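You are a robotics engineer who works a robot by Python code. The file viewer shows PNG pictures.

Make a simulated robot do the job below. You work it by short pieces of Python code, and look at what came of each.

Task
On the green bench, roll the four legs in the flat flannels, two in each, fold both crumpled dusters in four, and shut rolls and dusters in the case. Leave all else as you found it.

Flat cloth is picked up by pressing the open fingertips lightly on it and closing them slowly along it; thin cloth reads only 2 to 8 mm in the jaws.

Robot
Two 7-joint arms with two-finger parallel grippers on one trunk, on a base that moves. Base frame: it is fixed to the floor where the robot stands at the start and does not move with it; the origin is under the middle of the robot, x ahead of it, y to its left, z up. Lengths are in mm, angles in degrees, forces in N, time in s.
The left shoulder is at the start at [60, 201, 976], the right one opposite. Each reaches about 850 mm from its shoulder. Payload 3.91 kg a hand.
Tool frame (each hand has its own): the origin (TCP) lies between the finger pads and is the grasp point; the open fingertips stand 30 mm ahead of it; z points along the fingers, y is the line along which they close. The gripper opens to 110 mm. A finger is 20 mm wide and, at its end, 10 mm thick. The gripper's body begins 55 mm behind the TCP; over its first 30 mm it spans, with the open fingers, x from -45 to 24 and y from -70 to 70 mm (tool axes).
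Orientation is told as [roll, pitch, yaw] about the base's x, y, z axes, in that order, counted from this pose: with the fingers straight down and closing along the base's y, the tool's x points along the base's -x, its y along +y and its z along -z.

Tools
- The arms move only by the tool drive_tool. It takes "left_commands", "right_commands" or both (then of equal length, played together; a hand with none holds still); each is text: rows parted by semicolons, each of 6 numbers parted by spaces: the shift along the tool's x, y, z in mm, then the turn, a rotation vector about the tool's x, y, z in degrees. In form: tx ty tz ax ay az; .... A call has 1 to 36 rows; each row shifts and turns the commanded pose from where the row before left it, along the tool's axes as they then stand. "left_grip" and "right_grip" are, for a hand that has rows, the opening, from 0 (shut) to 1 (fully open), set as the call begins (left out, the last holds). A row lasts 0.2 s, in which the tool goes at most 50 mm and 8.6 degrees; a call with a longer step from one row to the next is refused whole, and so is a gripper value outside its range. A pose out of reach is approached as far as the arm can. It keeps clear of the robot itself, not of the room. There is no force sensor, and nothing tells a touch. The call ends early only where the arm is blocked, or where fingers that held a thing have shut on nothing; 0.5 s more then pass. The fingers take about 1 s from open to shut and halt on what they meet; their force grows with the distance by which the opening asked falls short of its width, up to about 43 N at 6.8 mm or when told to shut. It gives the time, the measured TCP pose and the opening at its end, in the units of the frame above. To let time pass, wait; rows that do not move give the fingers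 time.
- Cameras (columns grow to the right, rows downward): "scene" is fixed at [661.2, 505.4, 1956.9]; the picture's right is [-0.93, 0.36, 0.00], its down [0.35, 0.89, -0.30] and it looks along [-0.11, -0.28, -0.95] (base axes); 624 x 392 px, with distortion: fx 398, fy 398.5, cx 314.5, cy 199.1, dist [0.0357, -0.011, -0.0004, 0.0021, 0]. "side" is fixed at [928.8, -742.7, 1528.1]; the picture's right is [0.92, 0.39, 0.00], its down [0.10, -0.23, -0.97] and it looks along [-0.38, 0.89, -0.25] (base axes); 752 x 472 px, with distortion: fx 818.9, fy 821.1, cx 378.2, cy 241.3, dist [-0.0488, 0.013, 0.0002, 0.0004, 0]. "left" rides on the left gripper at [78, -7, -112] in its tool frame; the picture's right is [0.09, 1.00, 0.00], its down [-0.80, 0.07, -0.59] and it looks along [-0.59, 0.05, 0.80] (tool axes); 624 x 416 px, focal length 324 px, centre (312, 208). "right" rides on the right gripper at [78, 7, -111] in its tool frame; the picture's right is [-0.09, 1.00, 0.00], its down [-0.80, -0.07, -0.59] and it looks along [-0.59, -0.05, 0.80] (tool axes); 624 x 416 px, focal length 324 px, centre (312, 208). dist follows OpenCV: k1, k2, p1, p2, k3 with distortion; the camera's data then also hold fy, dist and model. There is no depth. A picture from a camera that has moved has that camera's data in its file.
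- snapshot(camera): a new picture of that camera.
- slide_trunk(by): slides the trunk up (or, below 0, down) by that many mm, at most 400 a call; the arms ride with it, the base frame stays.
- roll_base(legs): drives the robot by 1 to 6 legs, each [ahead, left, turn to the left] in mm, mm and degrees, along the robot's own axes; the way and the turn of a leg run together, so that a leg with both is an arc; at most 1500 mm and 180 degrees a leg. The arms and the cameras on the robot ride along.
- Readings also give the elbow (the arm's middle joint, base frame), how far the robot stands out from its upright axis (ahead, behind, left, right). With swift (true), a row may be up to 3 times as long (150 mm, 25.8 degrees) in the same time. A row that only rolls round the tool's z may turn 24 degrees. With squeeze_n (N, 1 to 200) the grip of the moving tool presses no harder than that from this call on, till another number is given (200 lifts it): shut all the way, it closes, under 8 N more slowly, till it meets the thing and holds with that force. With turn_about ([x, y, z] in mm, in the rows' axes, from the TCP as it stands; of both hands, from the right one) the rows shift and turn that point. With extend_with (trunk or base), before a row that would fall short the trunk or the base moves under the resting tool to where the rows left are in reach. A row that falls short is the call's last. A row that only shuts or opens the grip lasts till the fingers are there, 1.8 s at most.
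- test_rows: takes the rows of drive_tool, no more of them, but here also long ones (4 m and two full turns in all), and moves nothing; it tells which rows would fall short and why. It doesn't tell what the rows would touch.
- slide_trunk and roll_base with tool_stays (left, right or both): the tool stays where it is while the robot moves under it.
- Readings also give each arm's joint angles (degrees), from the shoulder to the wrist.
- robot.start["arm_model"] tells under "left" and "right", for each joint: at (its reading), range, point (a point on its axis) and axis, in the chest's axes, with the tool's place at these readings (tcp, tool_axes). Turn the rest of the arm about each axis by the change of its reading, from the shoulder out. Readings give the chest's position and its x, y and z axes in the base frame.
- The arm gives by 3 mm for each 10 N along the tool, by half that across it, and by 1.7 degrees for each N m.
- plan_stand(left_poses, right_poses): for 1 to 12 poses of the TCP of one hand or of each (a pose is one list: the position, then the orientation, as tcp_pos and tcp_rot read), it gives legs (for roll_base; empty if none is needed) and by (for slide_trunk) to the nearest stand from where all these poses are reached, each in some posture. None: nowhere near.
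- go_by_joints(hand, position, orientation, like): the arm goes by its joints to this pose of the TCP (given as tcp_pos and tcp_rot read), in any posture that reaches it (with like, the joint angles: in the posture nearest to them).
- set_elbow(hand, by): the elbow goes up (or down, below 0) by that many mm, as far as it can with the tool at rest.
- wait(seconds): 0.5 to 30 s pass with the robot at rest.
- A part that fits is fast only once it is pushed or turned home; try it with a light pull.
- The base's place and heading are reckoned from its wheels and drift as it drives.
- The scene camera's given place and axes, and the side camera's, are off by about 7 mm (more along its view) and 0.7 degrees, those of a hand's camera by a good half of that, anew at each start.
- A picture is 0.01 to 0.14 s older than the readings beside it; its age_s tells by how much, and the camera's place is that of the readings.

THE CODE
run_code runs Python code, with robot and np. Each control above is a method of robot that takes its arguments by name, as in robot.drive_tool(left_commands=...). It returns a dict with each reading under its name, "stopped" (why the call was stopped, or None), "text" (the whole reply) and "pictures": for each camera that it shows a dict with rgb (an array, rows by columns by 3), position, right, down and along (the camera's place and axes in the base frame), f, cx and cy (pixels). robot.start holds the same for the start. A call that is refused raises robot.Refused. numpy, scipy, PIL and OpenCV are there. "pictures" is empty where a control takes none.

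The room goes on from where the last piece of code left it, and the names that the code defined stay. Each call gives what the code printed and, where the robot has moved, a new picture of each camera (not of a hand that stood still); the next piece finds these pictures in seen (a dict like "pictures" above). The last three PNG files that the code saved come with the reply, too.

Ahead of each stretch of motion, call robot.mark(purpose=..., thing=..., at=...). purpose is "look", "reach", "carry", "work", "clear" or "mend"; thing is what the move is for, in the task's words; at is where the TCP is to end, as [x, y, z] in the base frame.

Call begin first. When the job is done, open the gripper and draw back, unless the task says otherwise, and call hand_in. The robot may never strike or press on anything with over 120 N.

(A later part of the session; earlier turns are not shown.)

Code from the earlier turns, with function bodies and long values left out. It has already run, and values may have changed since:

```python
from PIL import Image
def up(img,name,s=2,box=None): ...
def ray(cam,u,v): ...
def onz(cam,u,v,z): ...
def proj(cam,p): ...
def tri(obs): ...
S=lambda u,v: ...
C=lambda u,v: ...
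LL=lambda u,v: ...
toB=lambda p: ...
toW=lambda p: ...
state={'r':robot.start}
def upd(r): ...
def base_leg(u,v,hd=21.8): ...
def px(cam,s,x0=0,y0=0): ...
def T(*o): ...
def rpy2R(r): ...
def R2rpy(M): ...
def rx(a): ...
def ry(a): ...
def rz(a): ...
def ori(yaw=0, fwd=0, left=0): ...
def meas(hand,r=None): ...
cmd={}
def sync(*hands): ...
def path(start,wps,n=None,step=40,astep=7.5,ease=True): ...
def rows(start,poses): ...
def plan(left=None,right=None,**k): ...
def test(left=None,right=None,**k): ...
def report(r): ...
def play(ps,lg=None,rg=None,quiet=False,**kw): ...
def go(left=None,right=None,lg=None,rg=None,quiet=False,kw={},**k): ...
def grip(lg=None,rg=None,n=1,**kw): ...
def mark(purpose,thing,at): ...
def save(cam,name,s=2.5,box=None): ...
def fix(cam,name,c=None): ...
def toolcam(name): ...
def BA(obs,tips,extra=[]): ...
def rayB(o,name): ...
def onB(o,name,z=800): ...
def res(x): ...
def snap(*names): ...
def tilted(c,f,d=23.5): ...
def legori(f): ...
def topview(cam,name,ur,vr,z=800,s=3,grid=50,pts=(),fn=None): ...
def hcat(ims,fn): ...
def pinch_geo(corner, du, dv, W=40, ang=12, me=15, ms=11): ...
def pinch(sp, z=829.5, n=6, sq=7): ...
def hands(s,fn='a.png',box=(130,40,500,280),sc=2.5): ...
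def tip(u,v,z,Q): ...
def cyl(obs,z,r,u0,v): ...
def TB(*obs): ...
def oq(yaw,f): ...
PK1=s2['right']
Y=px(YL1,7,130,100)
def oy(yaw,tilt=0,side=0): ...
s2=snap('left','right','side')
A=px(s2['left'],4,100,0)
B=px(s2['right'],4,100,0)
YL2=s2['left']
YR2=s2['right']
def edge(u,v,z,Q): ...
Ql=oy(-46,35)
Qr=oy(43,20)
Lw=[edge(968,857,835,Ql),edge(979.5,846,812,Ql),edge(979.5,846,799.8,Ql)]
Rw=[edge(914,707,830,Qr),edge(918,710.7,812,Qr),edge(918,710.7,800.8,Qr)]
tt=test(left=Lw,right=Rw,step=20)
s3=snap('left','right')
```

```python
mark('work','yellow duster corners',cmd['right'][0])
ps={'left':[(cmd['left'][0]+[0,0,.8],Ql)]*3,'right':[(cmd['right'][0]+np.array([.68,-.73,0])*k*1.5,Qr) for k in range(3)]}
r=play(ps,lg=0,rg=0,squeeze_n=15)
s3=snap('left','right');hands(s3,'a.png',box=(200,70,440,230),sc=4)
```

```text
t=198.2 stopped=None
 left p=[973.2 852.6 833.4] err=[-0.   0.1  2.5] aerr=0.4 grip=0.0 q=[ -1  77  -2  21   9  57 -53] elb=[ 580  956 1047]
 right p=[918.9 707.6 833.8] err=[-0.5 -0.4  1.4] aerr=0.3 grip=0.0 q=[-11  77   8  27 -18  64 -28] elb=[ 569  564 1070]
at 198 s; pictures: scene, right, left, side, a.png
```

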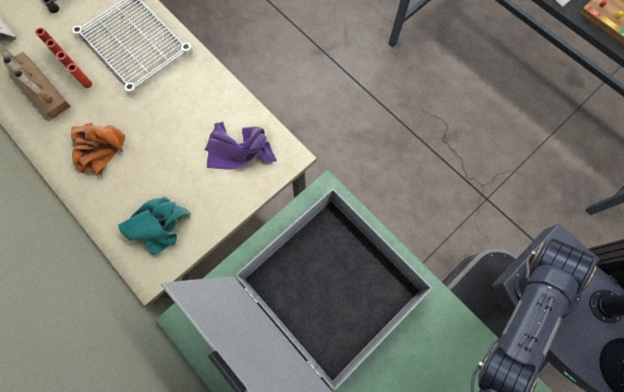

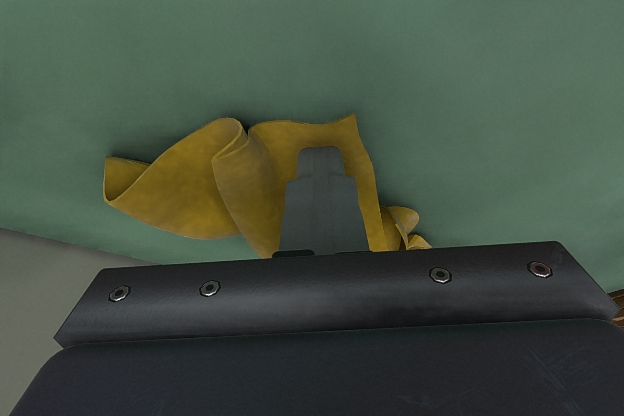

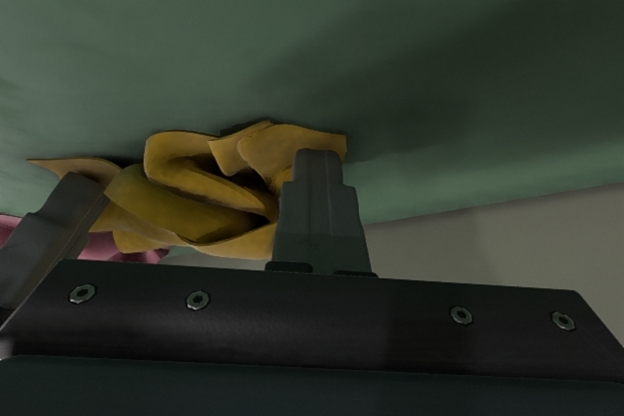

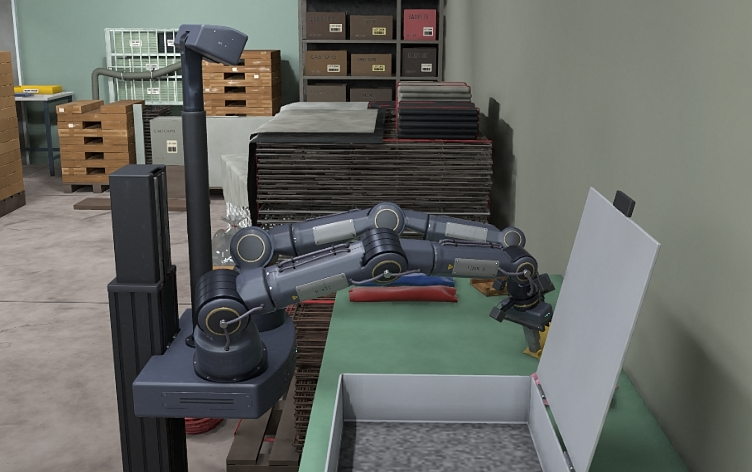

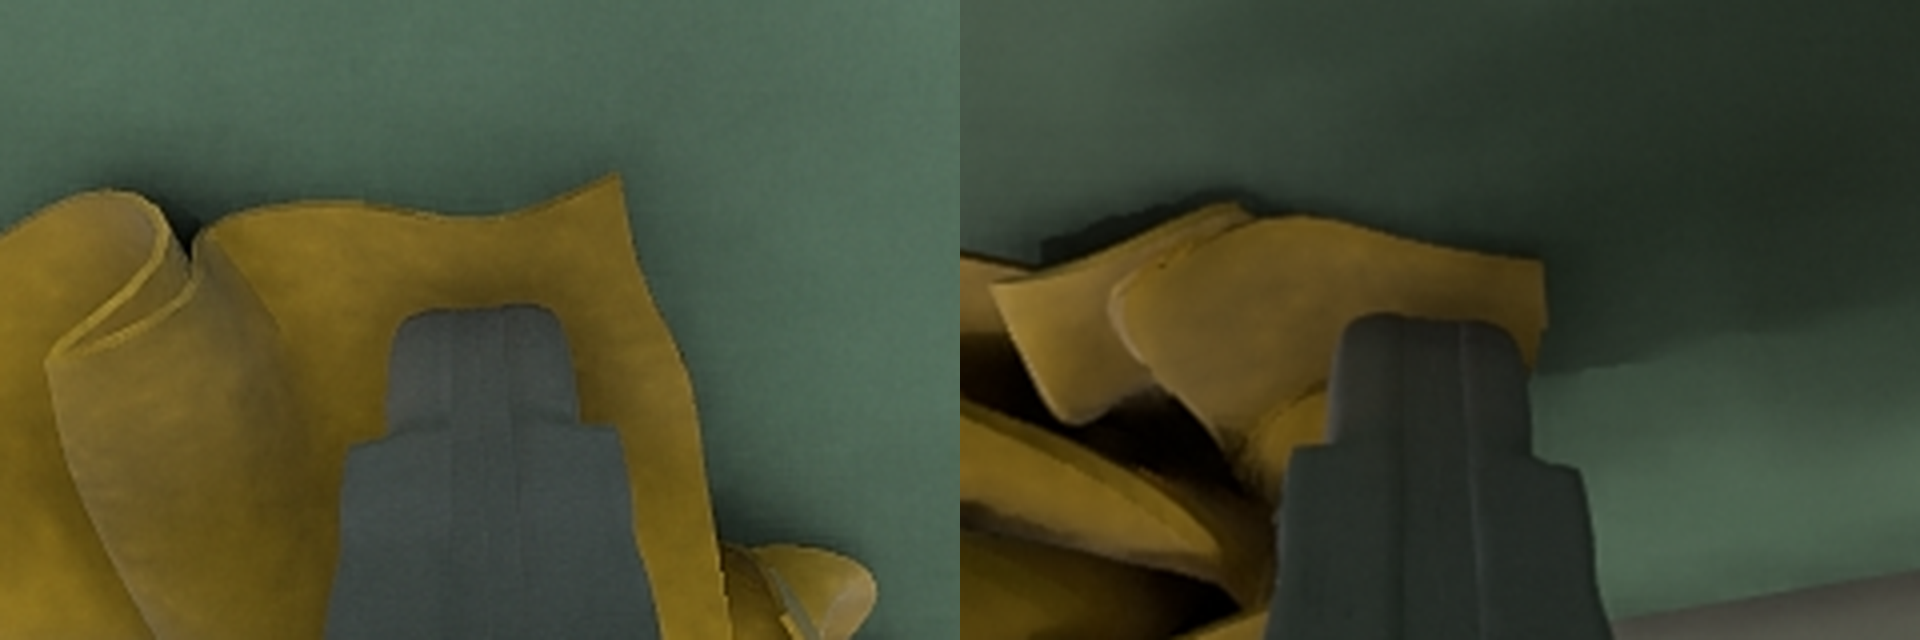

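```python
def epos(hn):
    p,Q=cmd[hn];return p+30*Q[:,2]+10*Q[:,0]
print(epos('left'),epos('right'))
Lw=[edge(930,866,800.8,oy(-46,20)),edge(870,880,800.6,oy(-46,4))];Rw=[edge(865,696,800.8,oy(43,10)),edge(815,688,800.8,oy(43,2))]
tt=test(left=Lw,right=Rw,step=15);print(tt);assert tt.startswith('every')
mark('mend','yellow duster corners',Rw[-1][0])
go(left=Lw,right=Rw,step=15,astep=4)
s3=snap('left','right','side');hands(s3,'a.png',box=(60,20,560,280),sc=2);save(s3['side'],'c.png',8,(410,270,580,380))
```

```text
[979.5 846.  800.6] [920.  708.5 800.8]
every row is in reach
t=200.4 stopped=None
 left p=[874.7 874.6 833.6] err=[-0.8  0.3  2.4] aerr=0.1 grip=0.0 q=[-11  69 -15  36  -3  74 -40] elb=[ 560  921 1109]
 right p=[821.8 693.8 832.5] err=[ 0.3 -0.3  1.4] aerr=0.3 grip=0.0 q=[-15  66   4  49 -23  71 -18] elb=[ 544  561 1132]
at 201 s; pictures: scene, right, left, side, a.png, c.png
```

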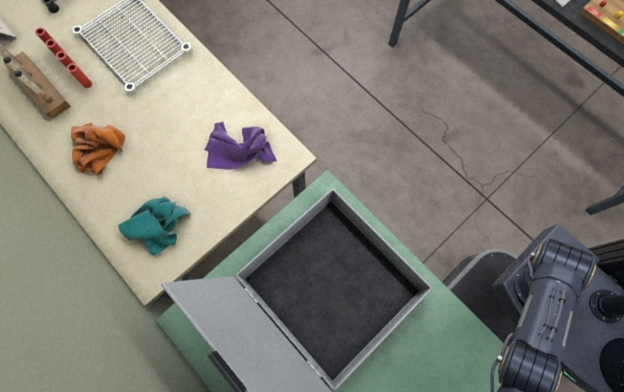

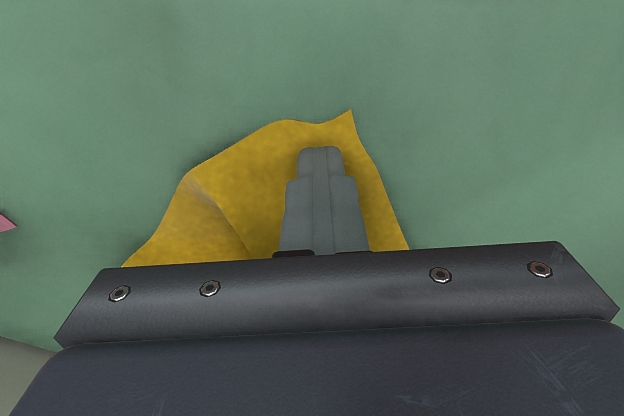

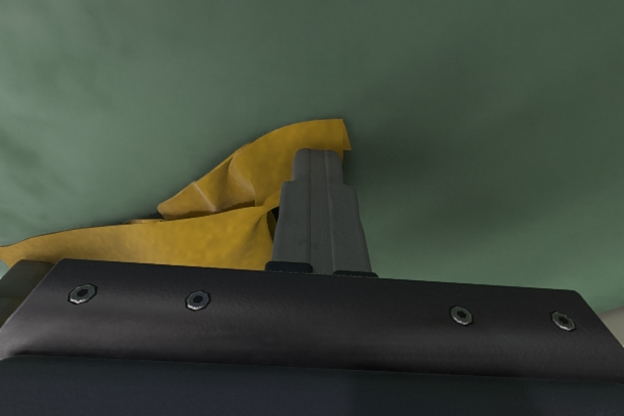

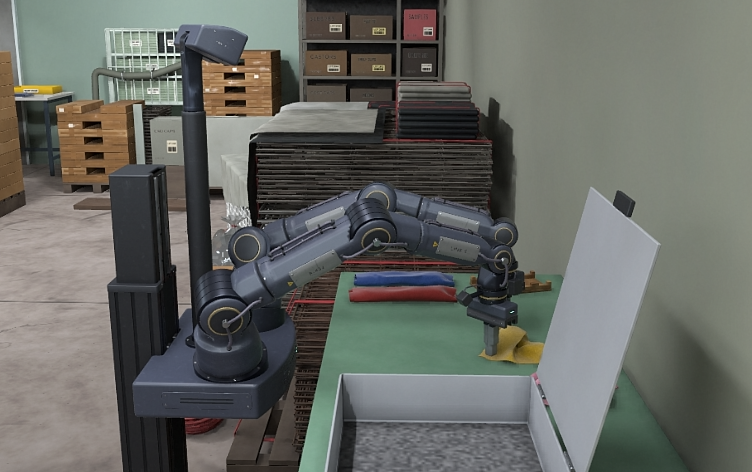

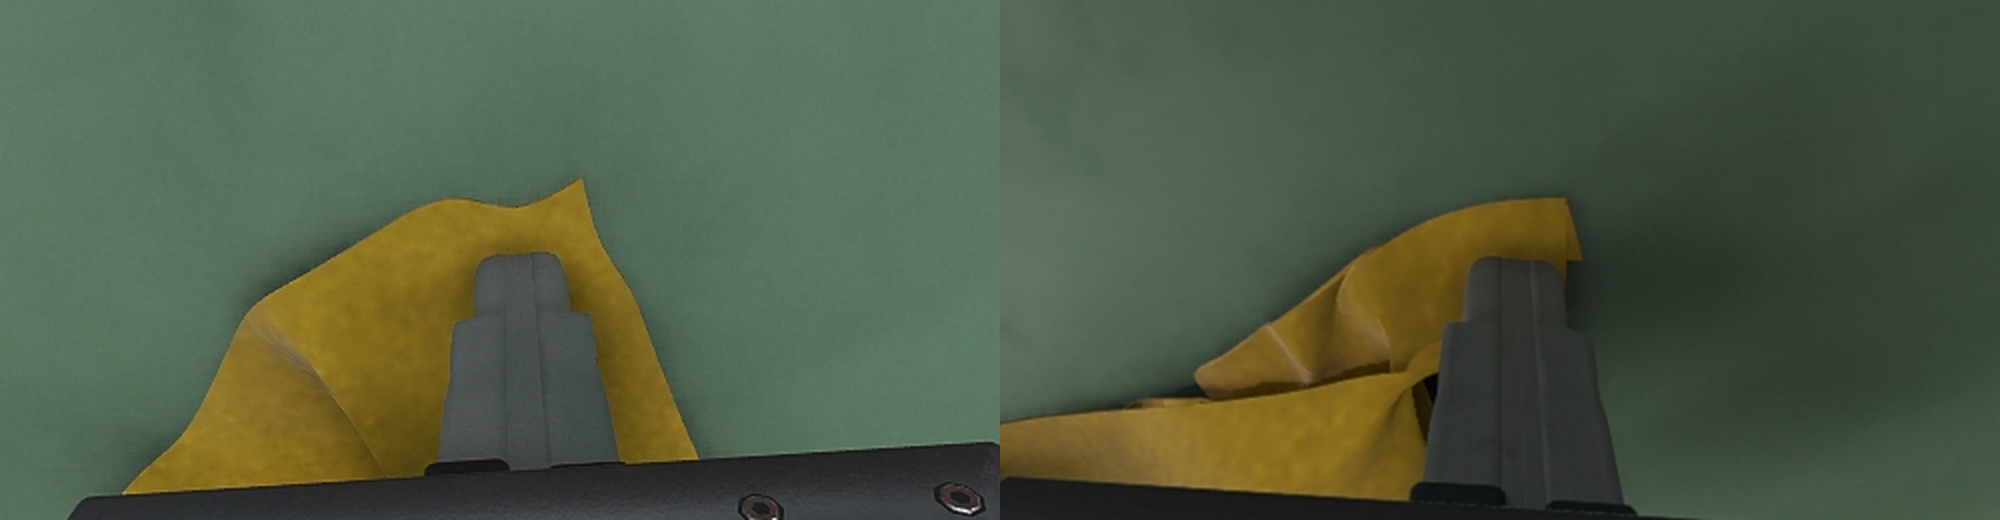

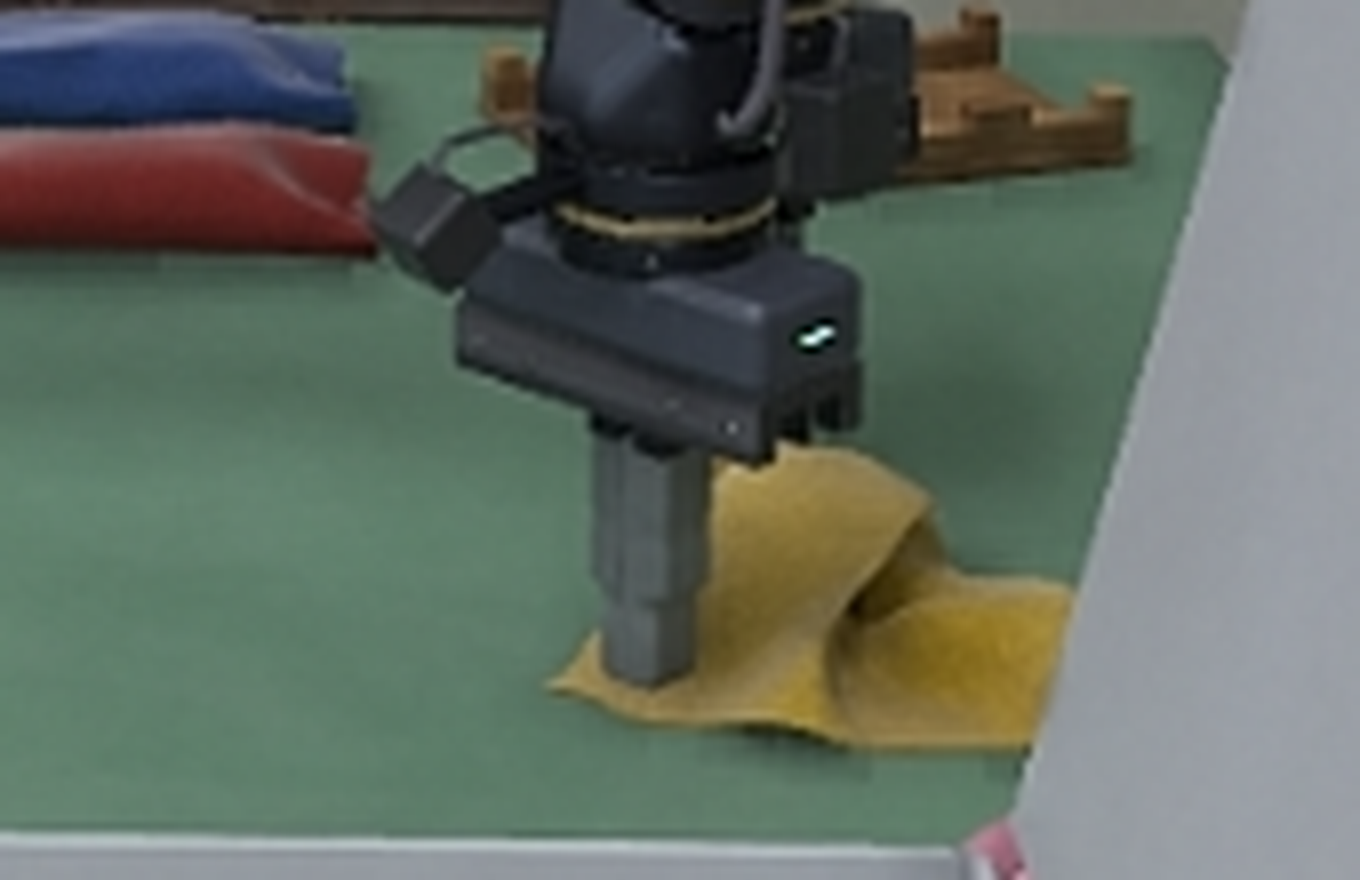

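```python
import inspect
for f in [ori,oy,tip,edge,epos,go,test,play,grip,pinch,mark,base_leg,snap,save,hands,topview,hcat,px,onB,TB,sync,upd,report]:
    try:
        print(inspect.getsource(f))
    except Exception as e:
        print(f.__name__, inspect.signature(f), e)
s=snap('left','right','side','scene')
print(type(s), s.keys())
```

```text
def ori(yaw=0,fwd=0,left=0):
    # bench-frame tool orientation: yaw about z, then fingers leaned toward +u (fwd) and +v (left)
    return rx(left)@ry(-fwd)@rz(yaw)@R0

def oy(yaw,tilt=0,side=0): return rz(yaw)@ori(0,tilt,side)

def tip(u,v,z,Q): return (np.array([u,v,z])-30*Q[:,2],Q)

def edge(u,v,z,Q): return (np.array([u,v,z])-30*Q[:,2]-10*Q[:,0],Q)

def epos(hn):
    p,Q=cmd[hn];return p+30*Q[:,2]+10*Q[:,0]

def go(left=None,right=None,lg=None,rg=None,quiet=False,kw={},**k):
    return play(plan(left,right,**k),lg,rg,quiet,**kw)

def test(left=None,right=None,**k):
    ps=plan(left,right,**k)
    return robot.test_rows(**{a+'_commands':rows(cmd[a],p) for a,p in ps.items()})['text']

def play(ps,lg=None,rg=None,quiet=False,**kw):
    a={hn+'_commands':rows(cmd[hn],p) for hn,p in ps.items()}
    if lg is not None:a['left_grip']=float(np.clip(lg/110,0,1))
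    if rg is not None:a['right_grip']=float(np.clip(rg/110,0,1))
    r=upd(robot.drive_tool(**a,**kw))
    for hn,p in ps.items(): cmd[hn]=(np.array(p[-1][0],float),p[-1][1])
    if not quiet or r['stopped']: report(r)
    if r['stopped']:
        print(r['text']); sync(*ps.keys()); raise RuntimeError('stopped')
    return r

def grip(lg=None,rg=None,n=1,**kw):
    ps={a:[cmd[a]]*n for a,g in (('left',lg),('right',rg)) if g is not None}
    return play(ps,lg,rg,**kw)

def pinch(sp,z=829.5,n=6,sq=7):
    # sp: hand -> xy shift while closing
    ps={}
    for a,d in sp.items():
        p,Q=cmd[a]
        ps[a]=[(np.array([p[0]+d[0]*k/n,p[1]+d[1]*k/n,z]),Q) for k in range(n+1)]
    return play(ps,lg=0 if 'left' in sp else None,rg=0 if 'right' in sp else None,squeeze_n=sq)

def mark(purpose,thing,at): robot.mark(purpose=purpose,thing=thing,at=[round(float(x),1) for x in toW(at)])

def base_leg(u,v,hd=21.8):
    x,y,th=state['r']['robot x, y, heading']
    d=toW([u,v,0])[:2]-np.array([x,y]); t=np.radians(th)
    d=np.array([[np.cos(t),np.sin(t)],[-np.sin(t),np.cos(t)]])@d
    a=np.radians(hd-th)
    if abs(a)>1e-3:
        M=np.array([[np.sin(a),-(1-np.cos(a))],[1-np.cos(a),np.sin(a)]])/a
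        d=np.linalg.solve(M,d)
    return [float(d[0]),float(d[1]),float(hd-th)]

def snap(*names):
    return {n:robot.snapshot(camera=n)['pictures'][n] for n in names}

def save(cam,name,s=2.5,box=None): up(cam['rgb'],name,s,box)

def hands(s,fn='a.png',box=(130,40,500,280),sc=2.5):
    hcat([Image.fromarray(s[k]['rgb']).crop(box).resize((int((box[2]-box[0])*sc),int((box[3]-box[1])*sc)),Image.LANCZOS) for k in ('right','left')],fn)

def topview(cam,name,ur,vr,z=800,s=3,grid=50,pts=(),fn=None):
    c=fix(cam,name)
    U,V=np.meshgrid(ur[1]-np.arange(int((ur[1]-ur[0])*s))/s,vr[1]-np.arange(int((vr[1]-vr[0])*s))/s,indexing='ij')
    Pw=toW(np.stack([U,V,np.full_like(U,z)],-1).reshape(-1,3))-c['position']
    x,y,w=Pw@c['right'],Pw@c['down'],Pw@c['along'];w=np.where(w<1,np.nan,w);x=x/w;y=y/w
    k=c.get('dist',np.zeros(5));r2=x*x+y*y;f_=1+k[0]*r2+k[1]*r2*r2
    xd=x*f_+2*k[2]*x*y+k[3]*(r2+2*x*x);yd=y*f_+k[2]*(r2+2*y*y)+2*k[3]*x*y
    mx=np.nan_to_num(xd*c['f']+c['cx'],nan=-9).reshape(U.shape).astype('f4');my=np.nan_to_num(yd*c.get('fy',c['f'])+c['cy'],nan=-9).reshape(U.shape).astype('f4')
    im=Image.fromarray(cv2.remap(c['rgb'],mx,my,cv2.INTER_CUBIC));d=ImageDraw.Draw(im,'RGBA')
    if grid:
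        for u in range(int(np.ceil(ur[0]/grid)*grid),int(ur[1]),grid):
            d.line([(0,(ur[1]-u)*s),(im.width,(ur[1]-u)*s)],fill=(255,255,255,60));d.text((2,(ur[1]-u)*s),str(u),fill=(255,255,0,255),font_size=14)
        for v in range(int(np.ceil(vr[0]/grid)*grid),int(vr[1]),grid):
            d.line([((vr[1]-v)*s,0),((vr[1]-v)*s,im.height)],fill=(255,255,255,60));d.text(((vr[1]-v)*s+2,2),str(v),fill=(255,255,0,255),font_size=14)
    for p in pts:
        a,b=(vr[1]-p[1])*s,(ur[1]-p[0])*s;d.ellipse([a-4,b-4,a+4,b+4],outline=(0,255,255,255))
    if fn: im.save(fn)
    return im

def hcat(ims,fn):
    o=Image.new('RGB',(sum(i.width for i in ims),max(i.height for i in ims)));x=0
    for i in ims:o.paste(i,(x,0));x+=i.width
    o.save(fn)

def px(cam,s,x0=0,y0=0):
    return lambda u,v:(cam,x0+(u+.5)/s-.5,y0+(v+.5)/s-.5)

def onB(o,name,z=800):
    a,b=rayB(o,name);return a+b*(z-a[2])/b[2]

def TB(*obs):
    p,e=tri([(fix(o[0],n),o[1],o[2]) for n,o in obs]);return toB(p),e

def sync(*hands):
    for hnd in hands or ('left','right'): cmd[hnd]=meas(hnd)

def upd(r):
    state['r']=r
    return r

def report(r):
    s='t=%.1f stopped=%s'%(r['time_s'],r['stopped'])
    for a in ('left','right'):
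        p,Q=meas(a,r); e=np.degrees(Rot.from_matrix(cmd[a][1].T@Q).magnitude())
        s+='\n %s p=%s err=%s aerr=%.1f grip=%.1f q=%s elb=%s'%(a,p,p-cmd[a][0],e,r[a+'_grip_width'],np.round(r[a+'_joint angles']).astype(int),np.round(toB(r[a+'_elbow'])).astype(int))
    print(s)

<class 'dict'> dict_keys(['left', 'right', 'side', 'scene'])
at 204 s; pictures: none, as the robot has not moved
```

```python
report(state['r'])
topview(s['scene'],'scene',(500,1120),(380,1100),z=803,s=2,fn='a.png',pts=[(815,688),(870,880)])
save(s['side'],'b.png',4,(250,200,720,472))
hcat([Image.fromarray(s[k]['rgb']).resize((936,624),Image.LANCZOS) for k in ('right','left')],'c.png')
```

```text
t=200.4 stopped=None
 left p=[874.7 874.6 833.6] err=[-0.8  0.3  2.4] aerr=0.1 grip=0.0 q=[-11  69 -15  36  -3  74 -40] elb=[ 560  921 1109]
 right p=[821.8 693.8 832.5] err=[ 0.3 -0.3  1.4] aerr=0.3 grip=0.0 q=[-15  66   4  49 -23  71 -18] elb=[ 544  561 1132]
at 204 s; pictures: a.png, b.png, c.png
```

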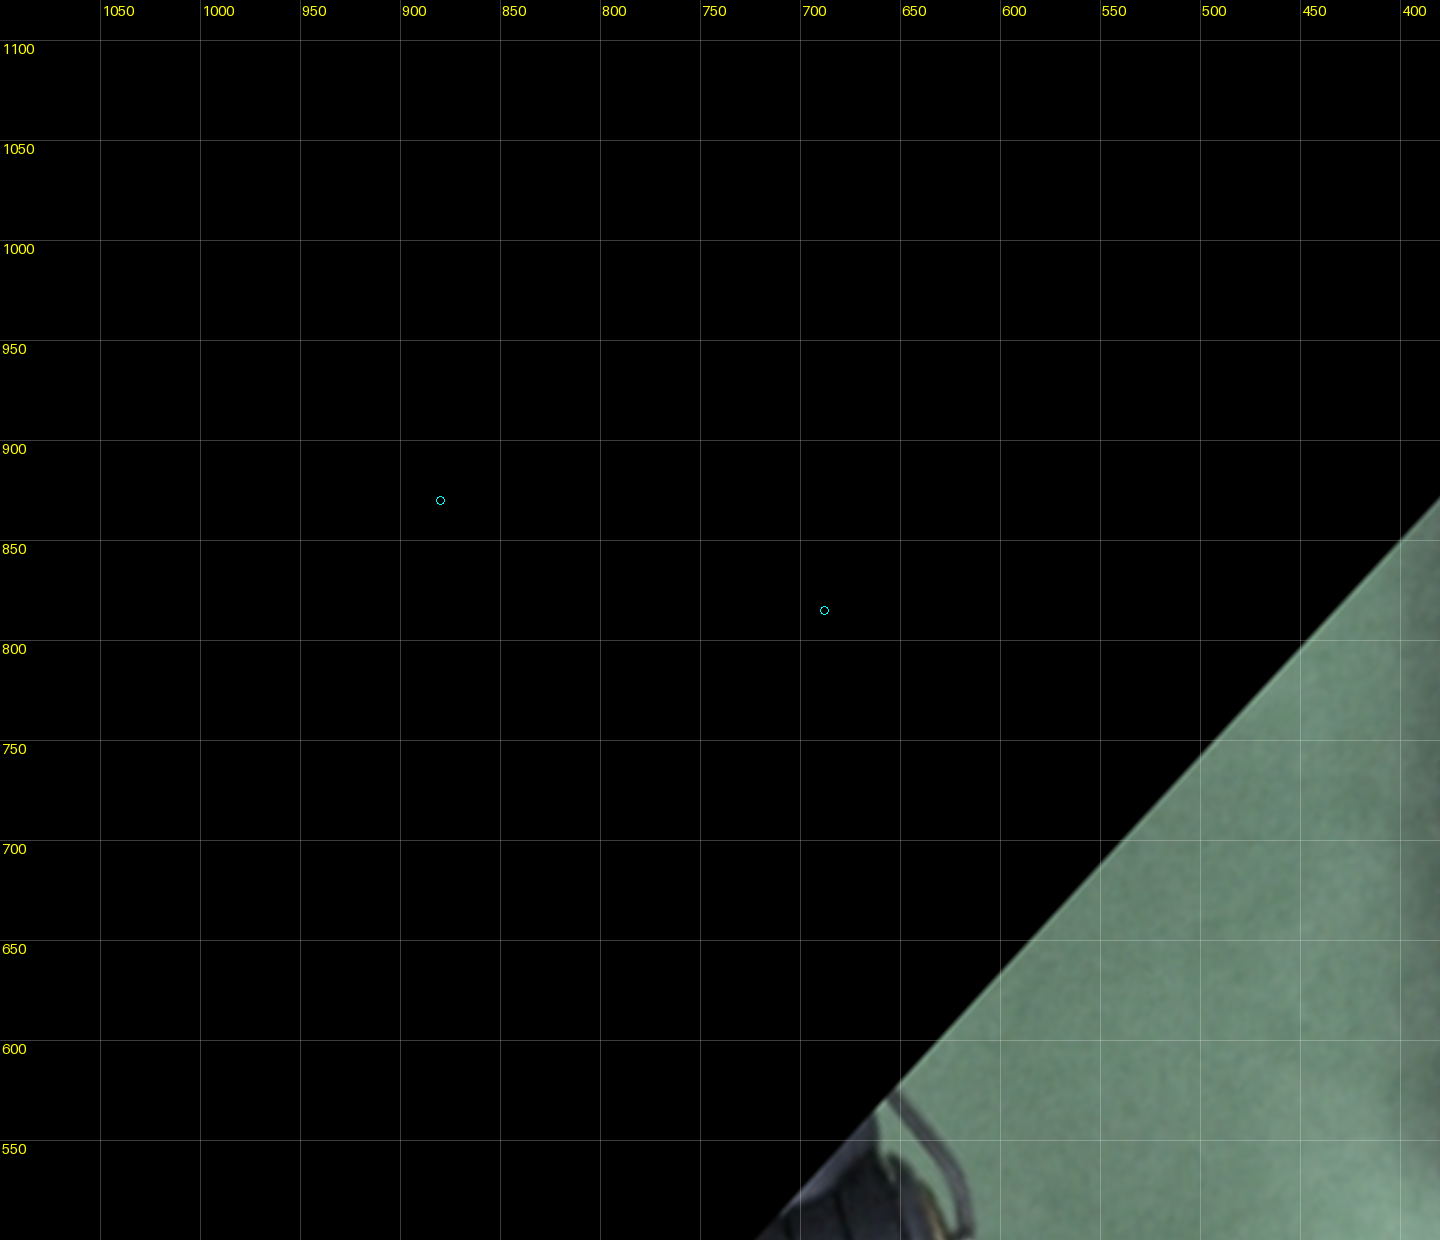

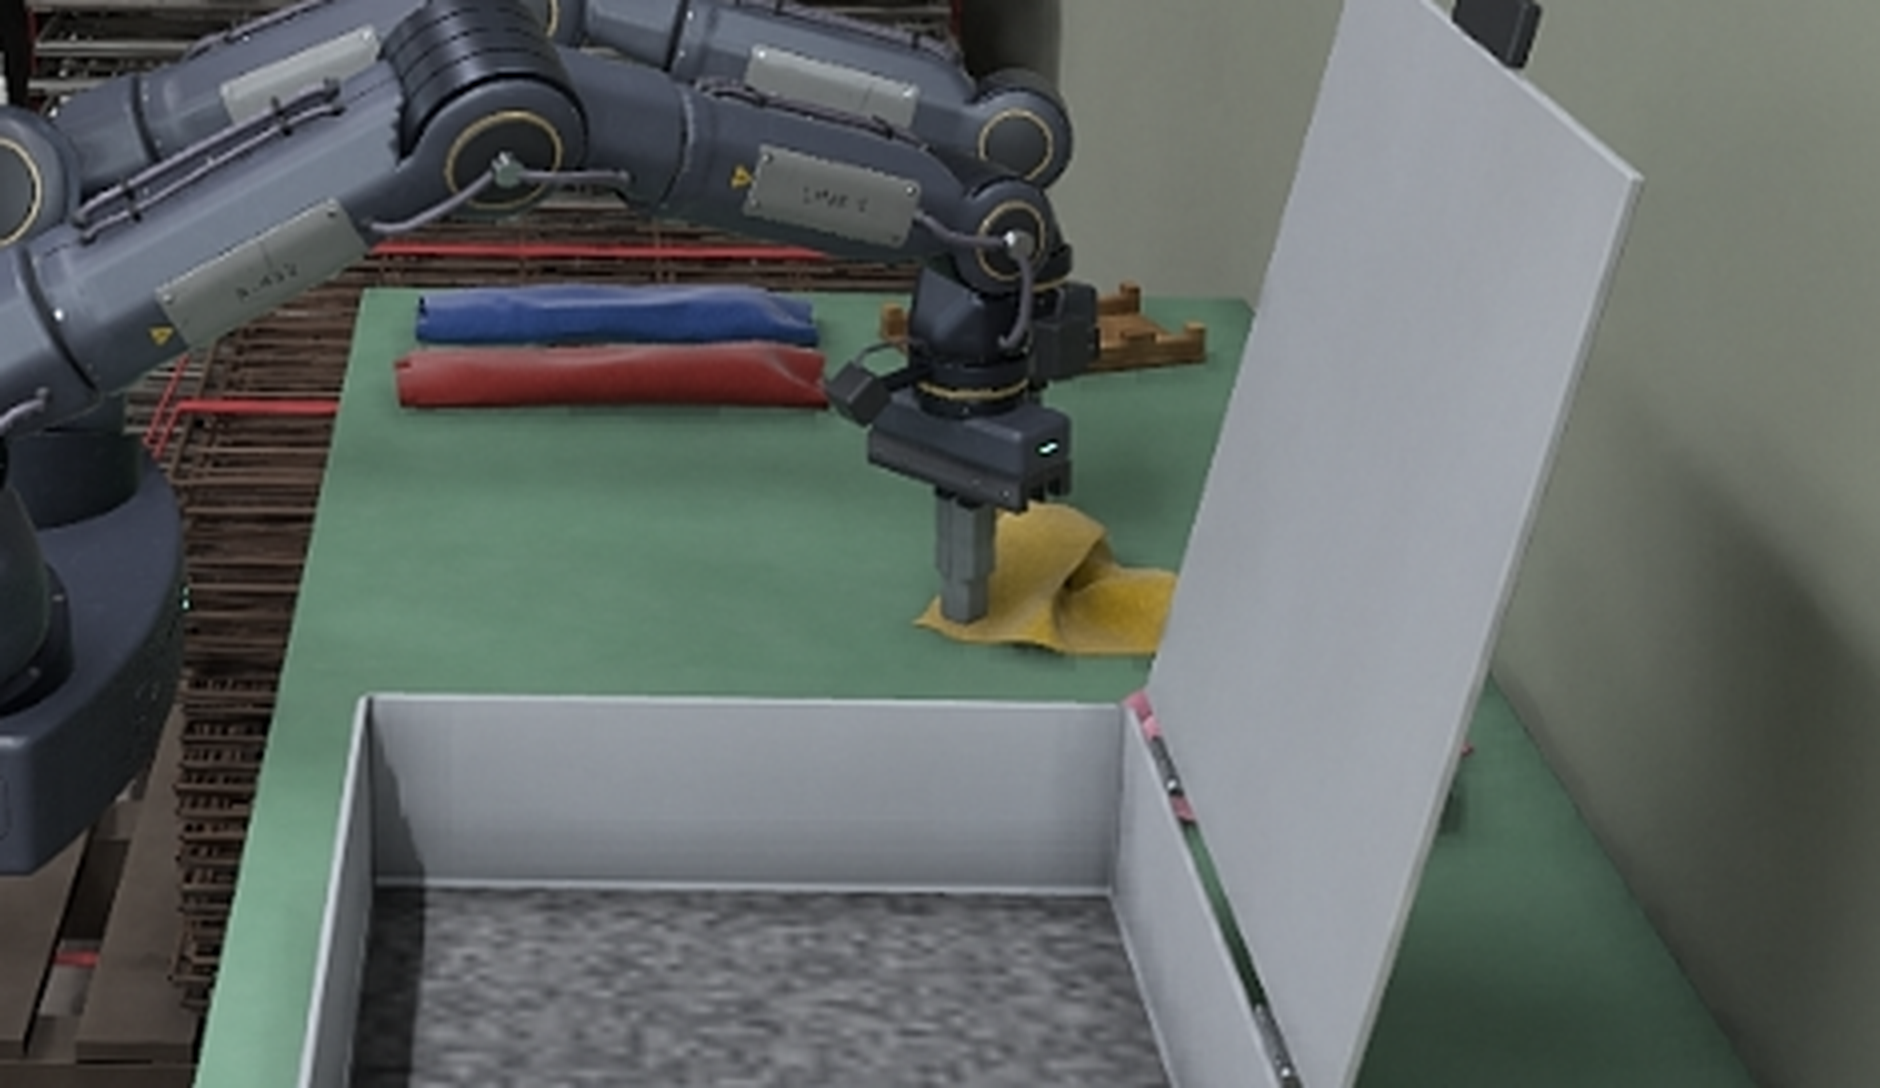

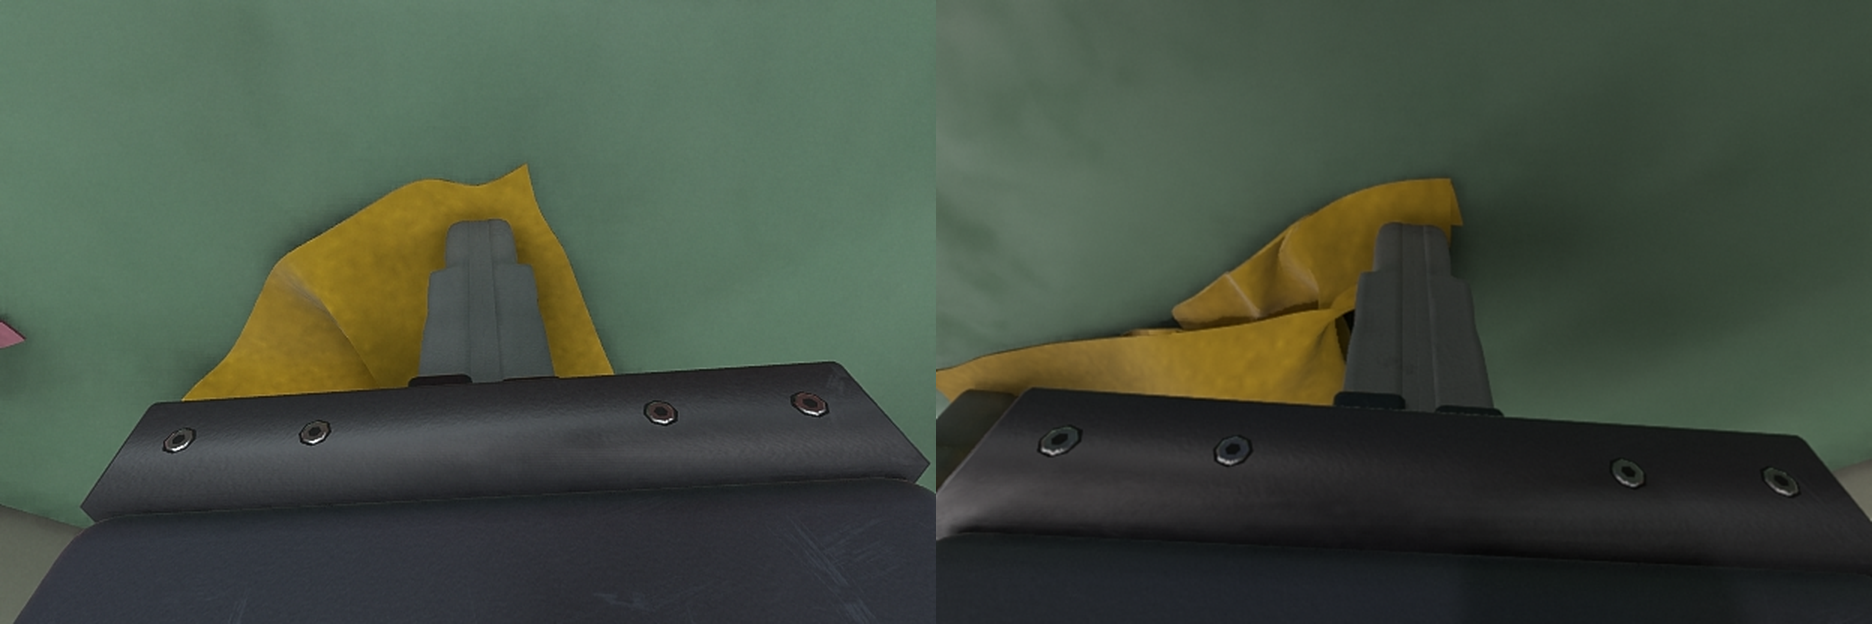

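```python
a=topview(s['right'],'right',(760,960),(600,820),z=803,s=4,grid=20,pts=[(815,688)])
b=topview(s['left'],'left',(780,980),(720,940),z=803,s=4,grid=20,pts=[(870,880)])
hcat([b,a],'a.png')
save(s['side'],'b.png',10,(450,300,570,390))
```

```text
at 204 s; pictures: a.png, b.png
```

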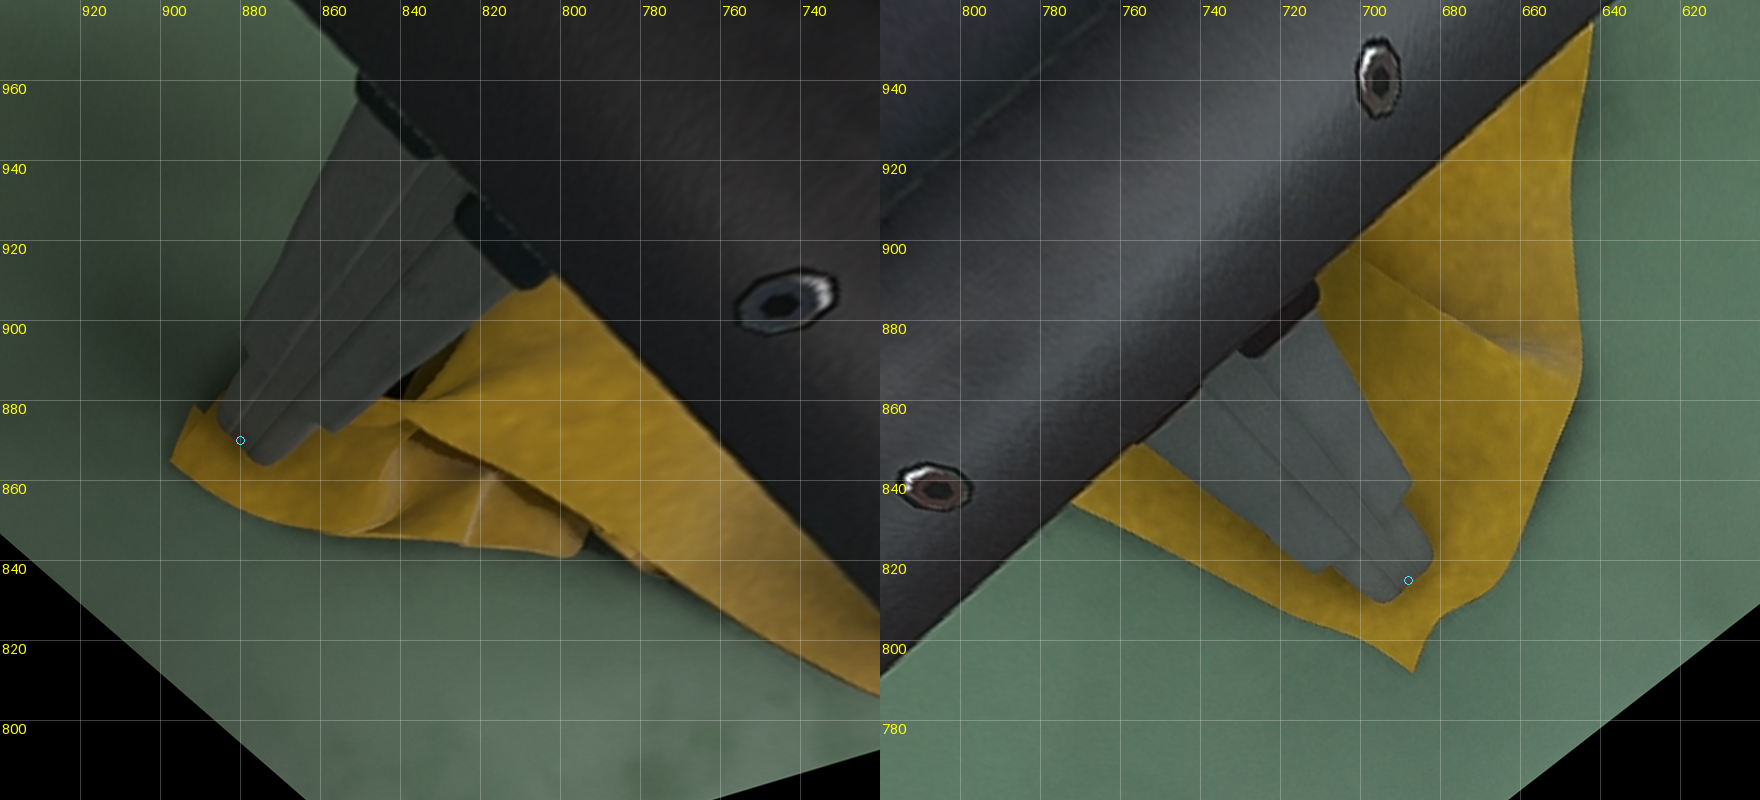

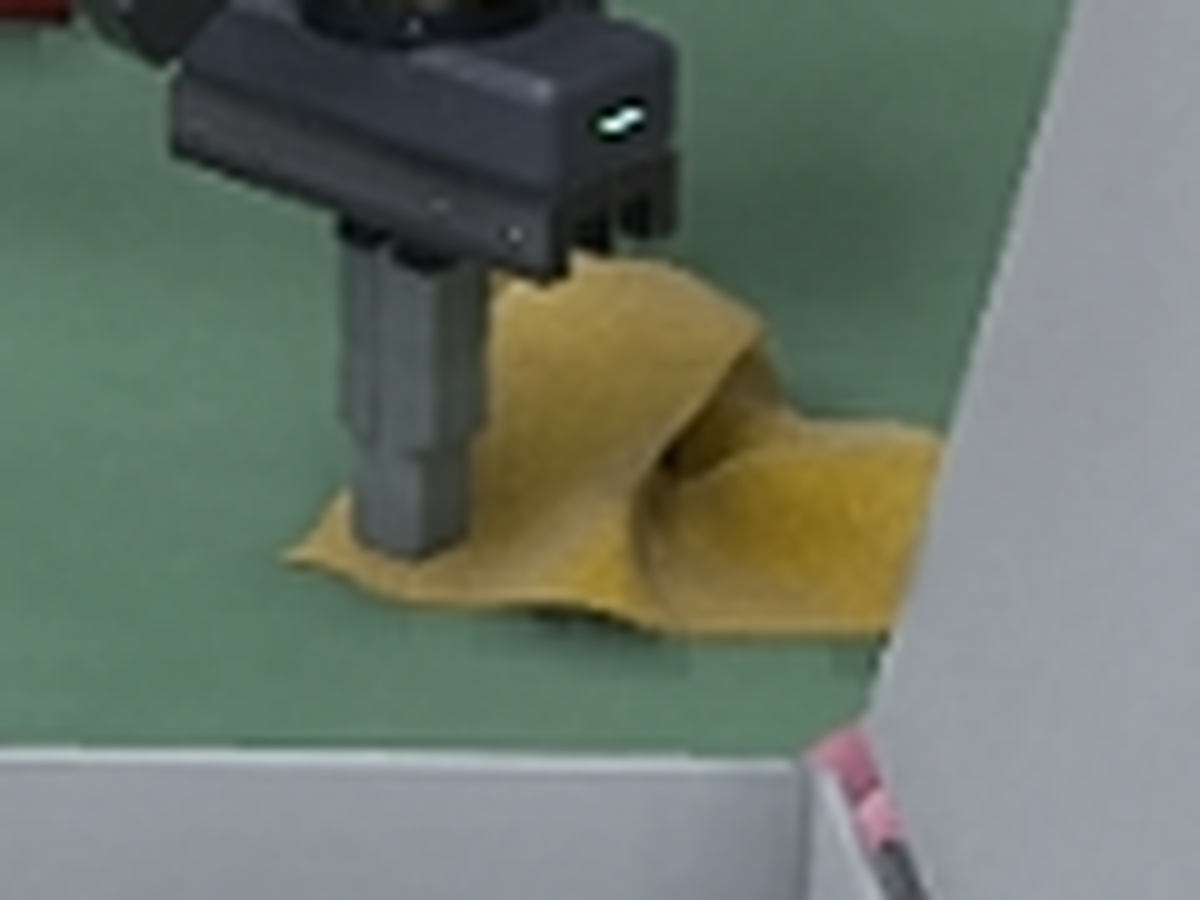

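```python
mark('reach','yellow duster corners',[816,693,830])
QR=oy(19,0);QL=oy(-85,0)
L=[(cmd['left'][0]+[0,0,14],None),tip(866,874,835,QL)]
R=[(cmd['right'][0]+[0,0,14],None),tip(816,693,830,QR)]
print(test(L,R))
r=go(left=[(cmd['left'][0]+[0,0,12],None)],right=[(cmd['right'][0]+[0,0,12],None)],n=1,quiet=True)
r=go(left=L[1:],right=R[1:],lg=42,rg=42,kw=dict(squeeze_n=200))
s=snap('left','right','side')
a=topview(s['right'],'right',(760,960),(600,820),z=803,s=4,grid=20,pts=[(816,693)])
b=topview(s['left'],'left',(780,980),(720,940),z=803,s=4,grid=20,pts=[(866,874)])
hcat([b,a],'a.png')
hands(s,'b.png')
```

```text
every row is in reach
t=207.0 stopped=None
 left p=[866.  874.5 865.9] err=[0.  0.5 0.9] aerr=0.3 grip=42.2 q=[-11  68 -11  32 -10  82 -76] elb=[ 558  922 1114]
 right p=[814.7 693.  859.4] err=[-1.3 -0.  -0.6] aerr=0.2 grip=41.6 q=[-18  64  -1  48 -19  75   5] elb=[ 535  571 1147]
at 207 s; pictures: scene, right, left, side, a.png, b.png
```

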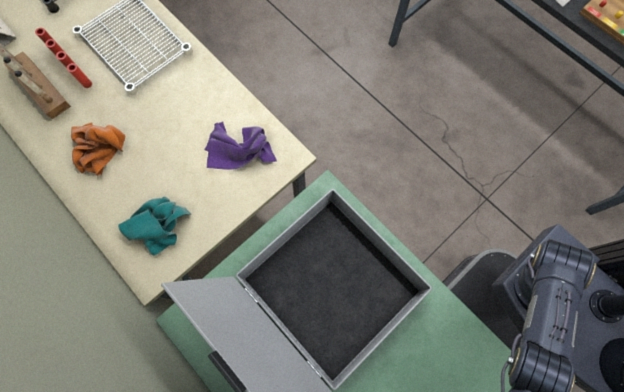

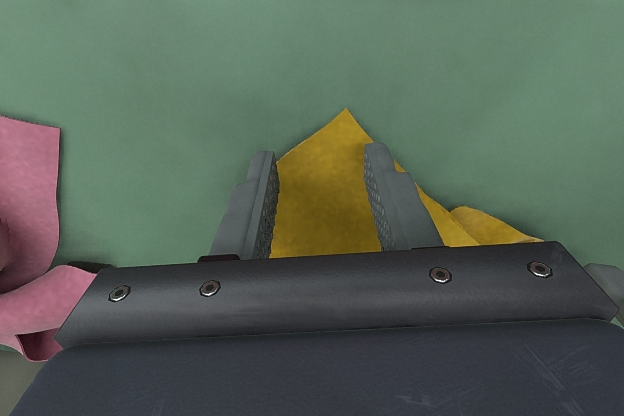

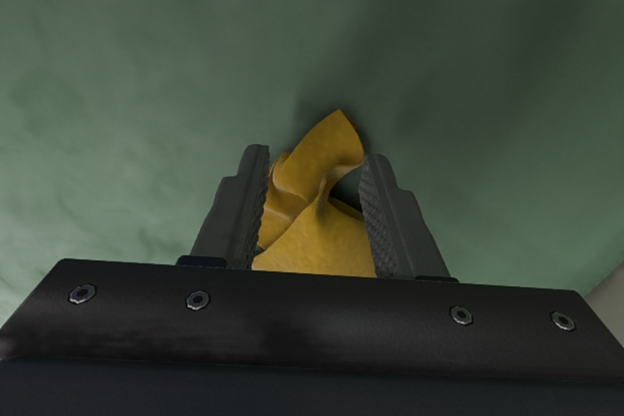

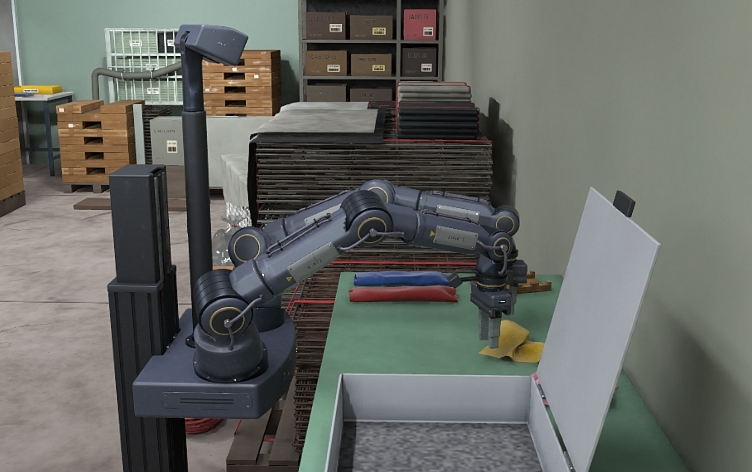

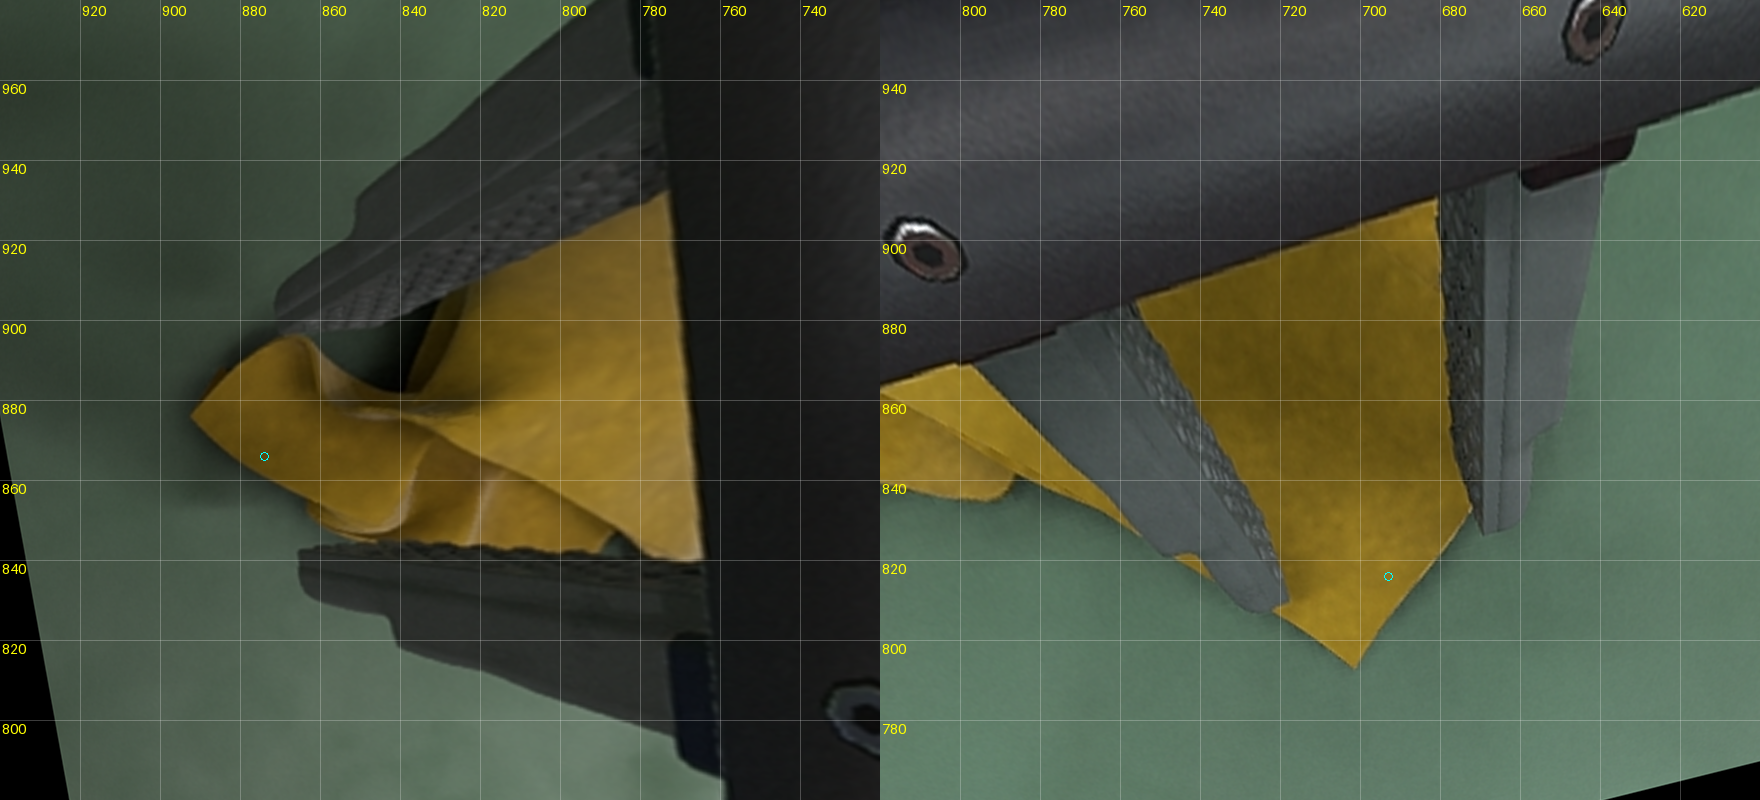

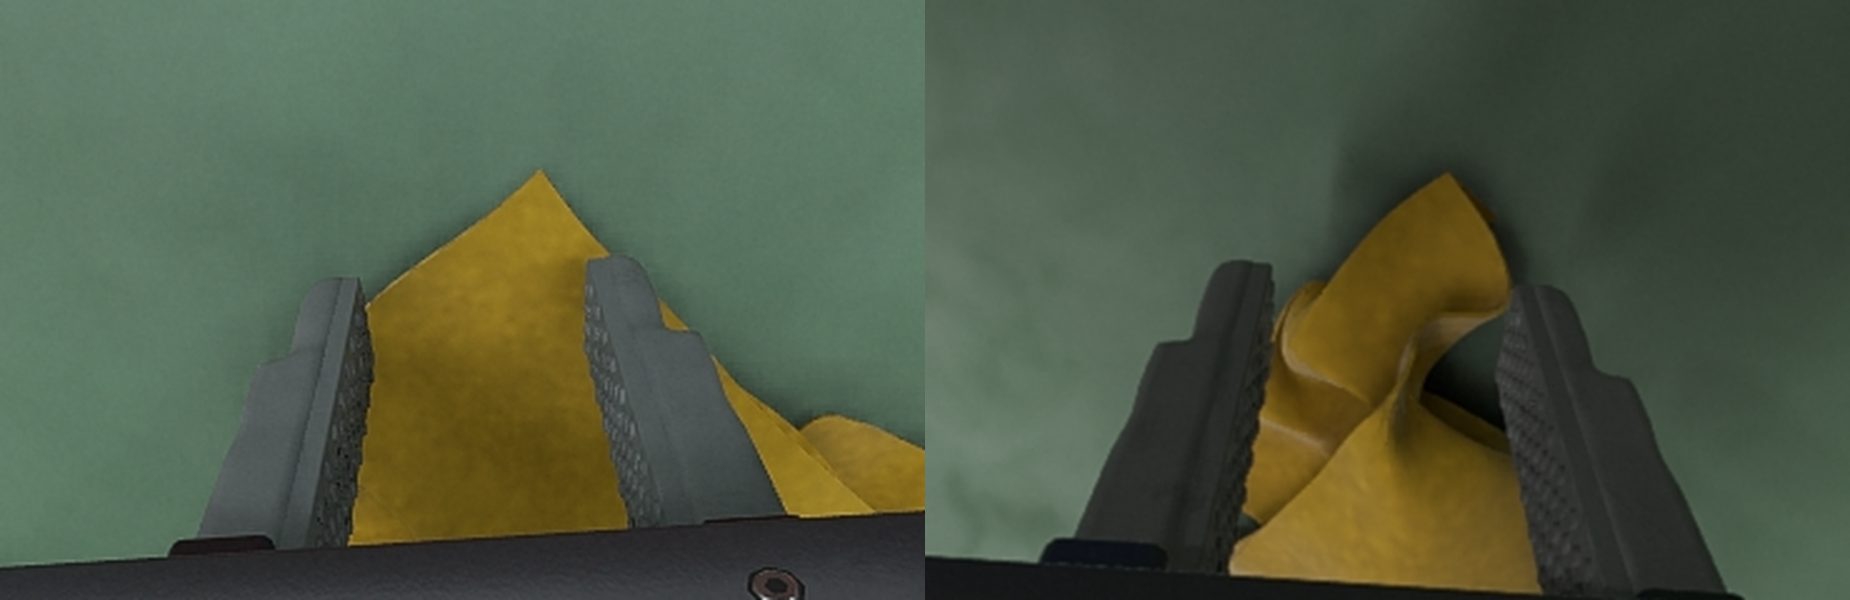

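```python
def avg(name,n=4):
    cs=[robot.snapshot(camera=name)['pictures'][name] for _ in range(n)]
    c=dict(cs[0]);c['rgb']=np.mean([x['rgb'] for x in cs],0).astype('uint8');return c
def zoom(cam,box,sc,fn=None,gam=0.7,gain=1.0):
    im=Image.fromarray((np.clip((cam['rgb']/255.*gain),0,1)**gam*255).astype('uint8')).crop(box).resize((int((box[2]-box[0])*sc),int((box[3]-box[1])*sc)),Image.BICUBIC)
    if fn: im.save(fn)
    return im
cl=avg('left');sd=avg('side')
zoom(cl,(230,90,410,280),6,'a.png',gain=1.5)
zoom(sd,(460,300,570,380),12,'b.png',gain=1.2)
```

```text
at 207 s; pictures: a.png, b.png
```

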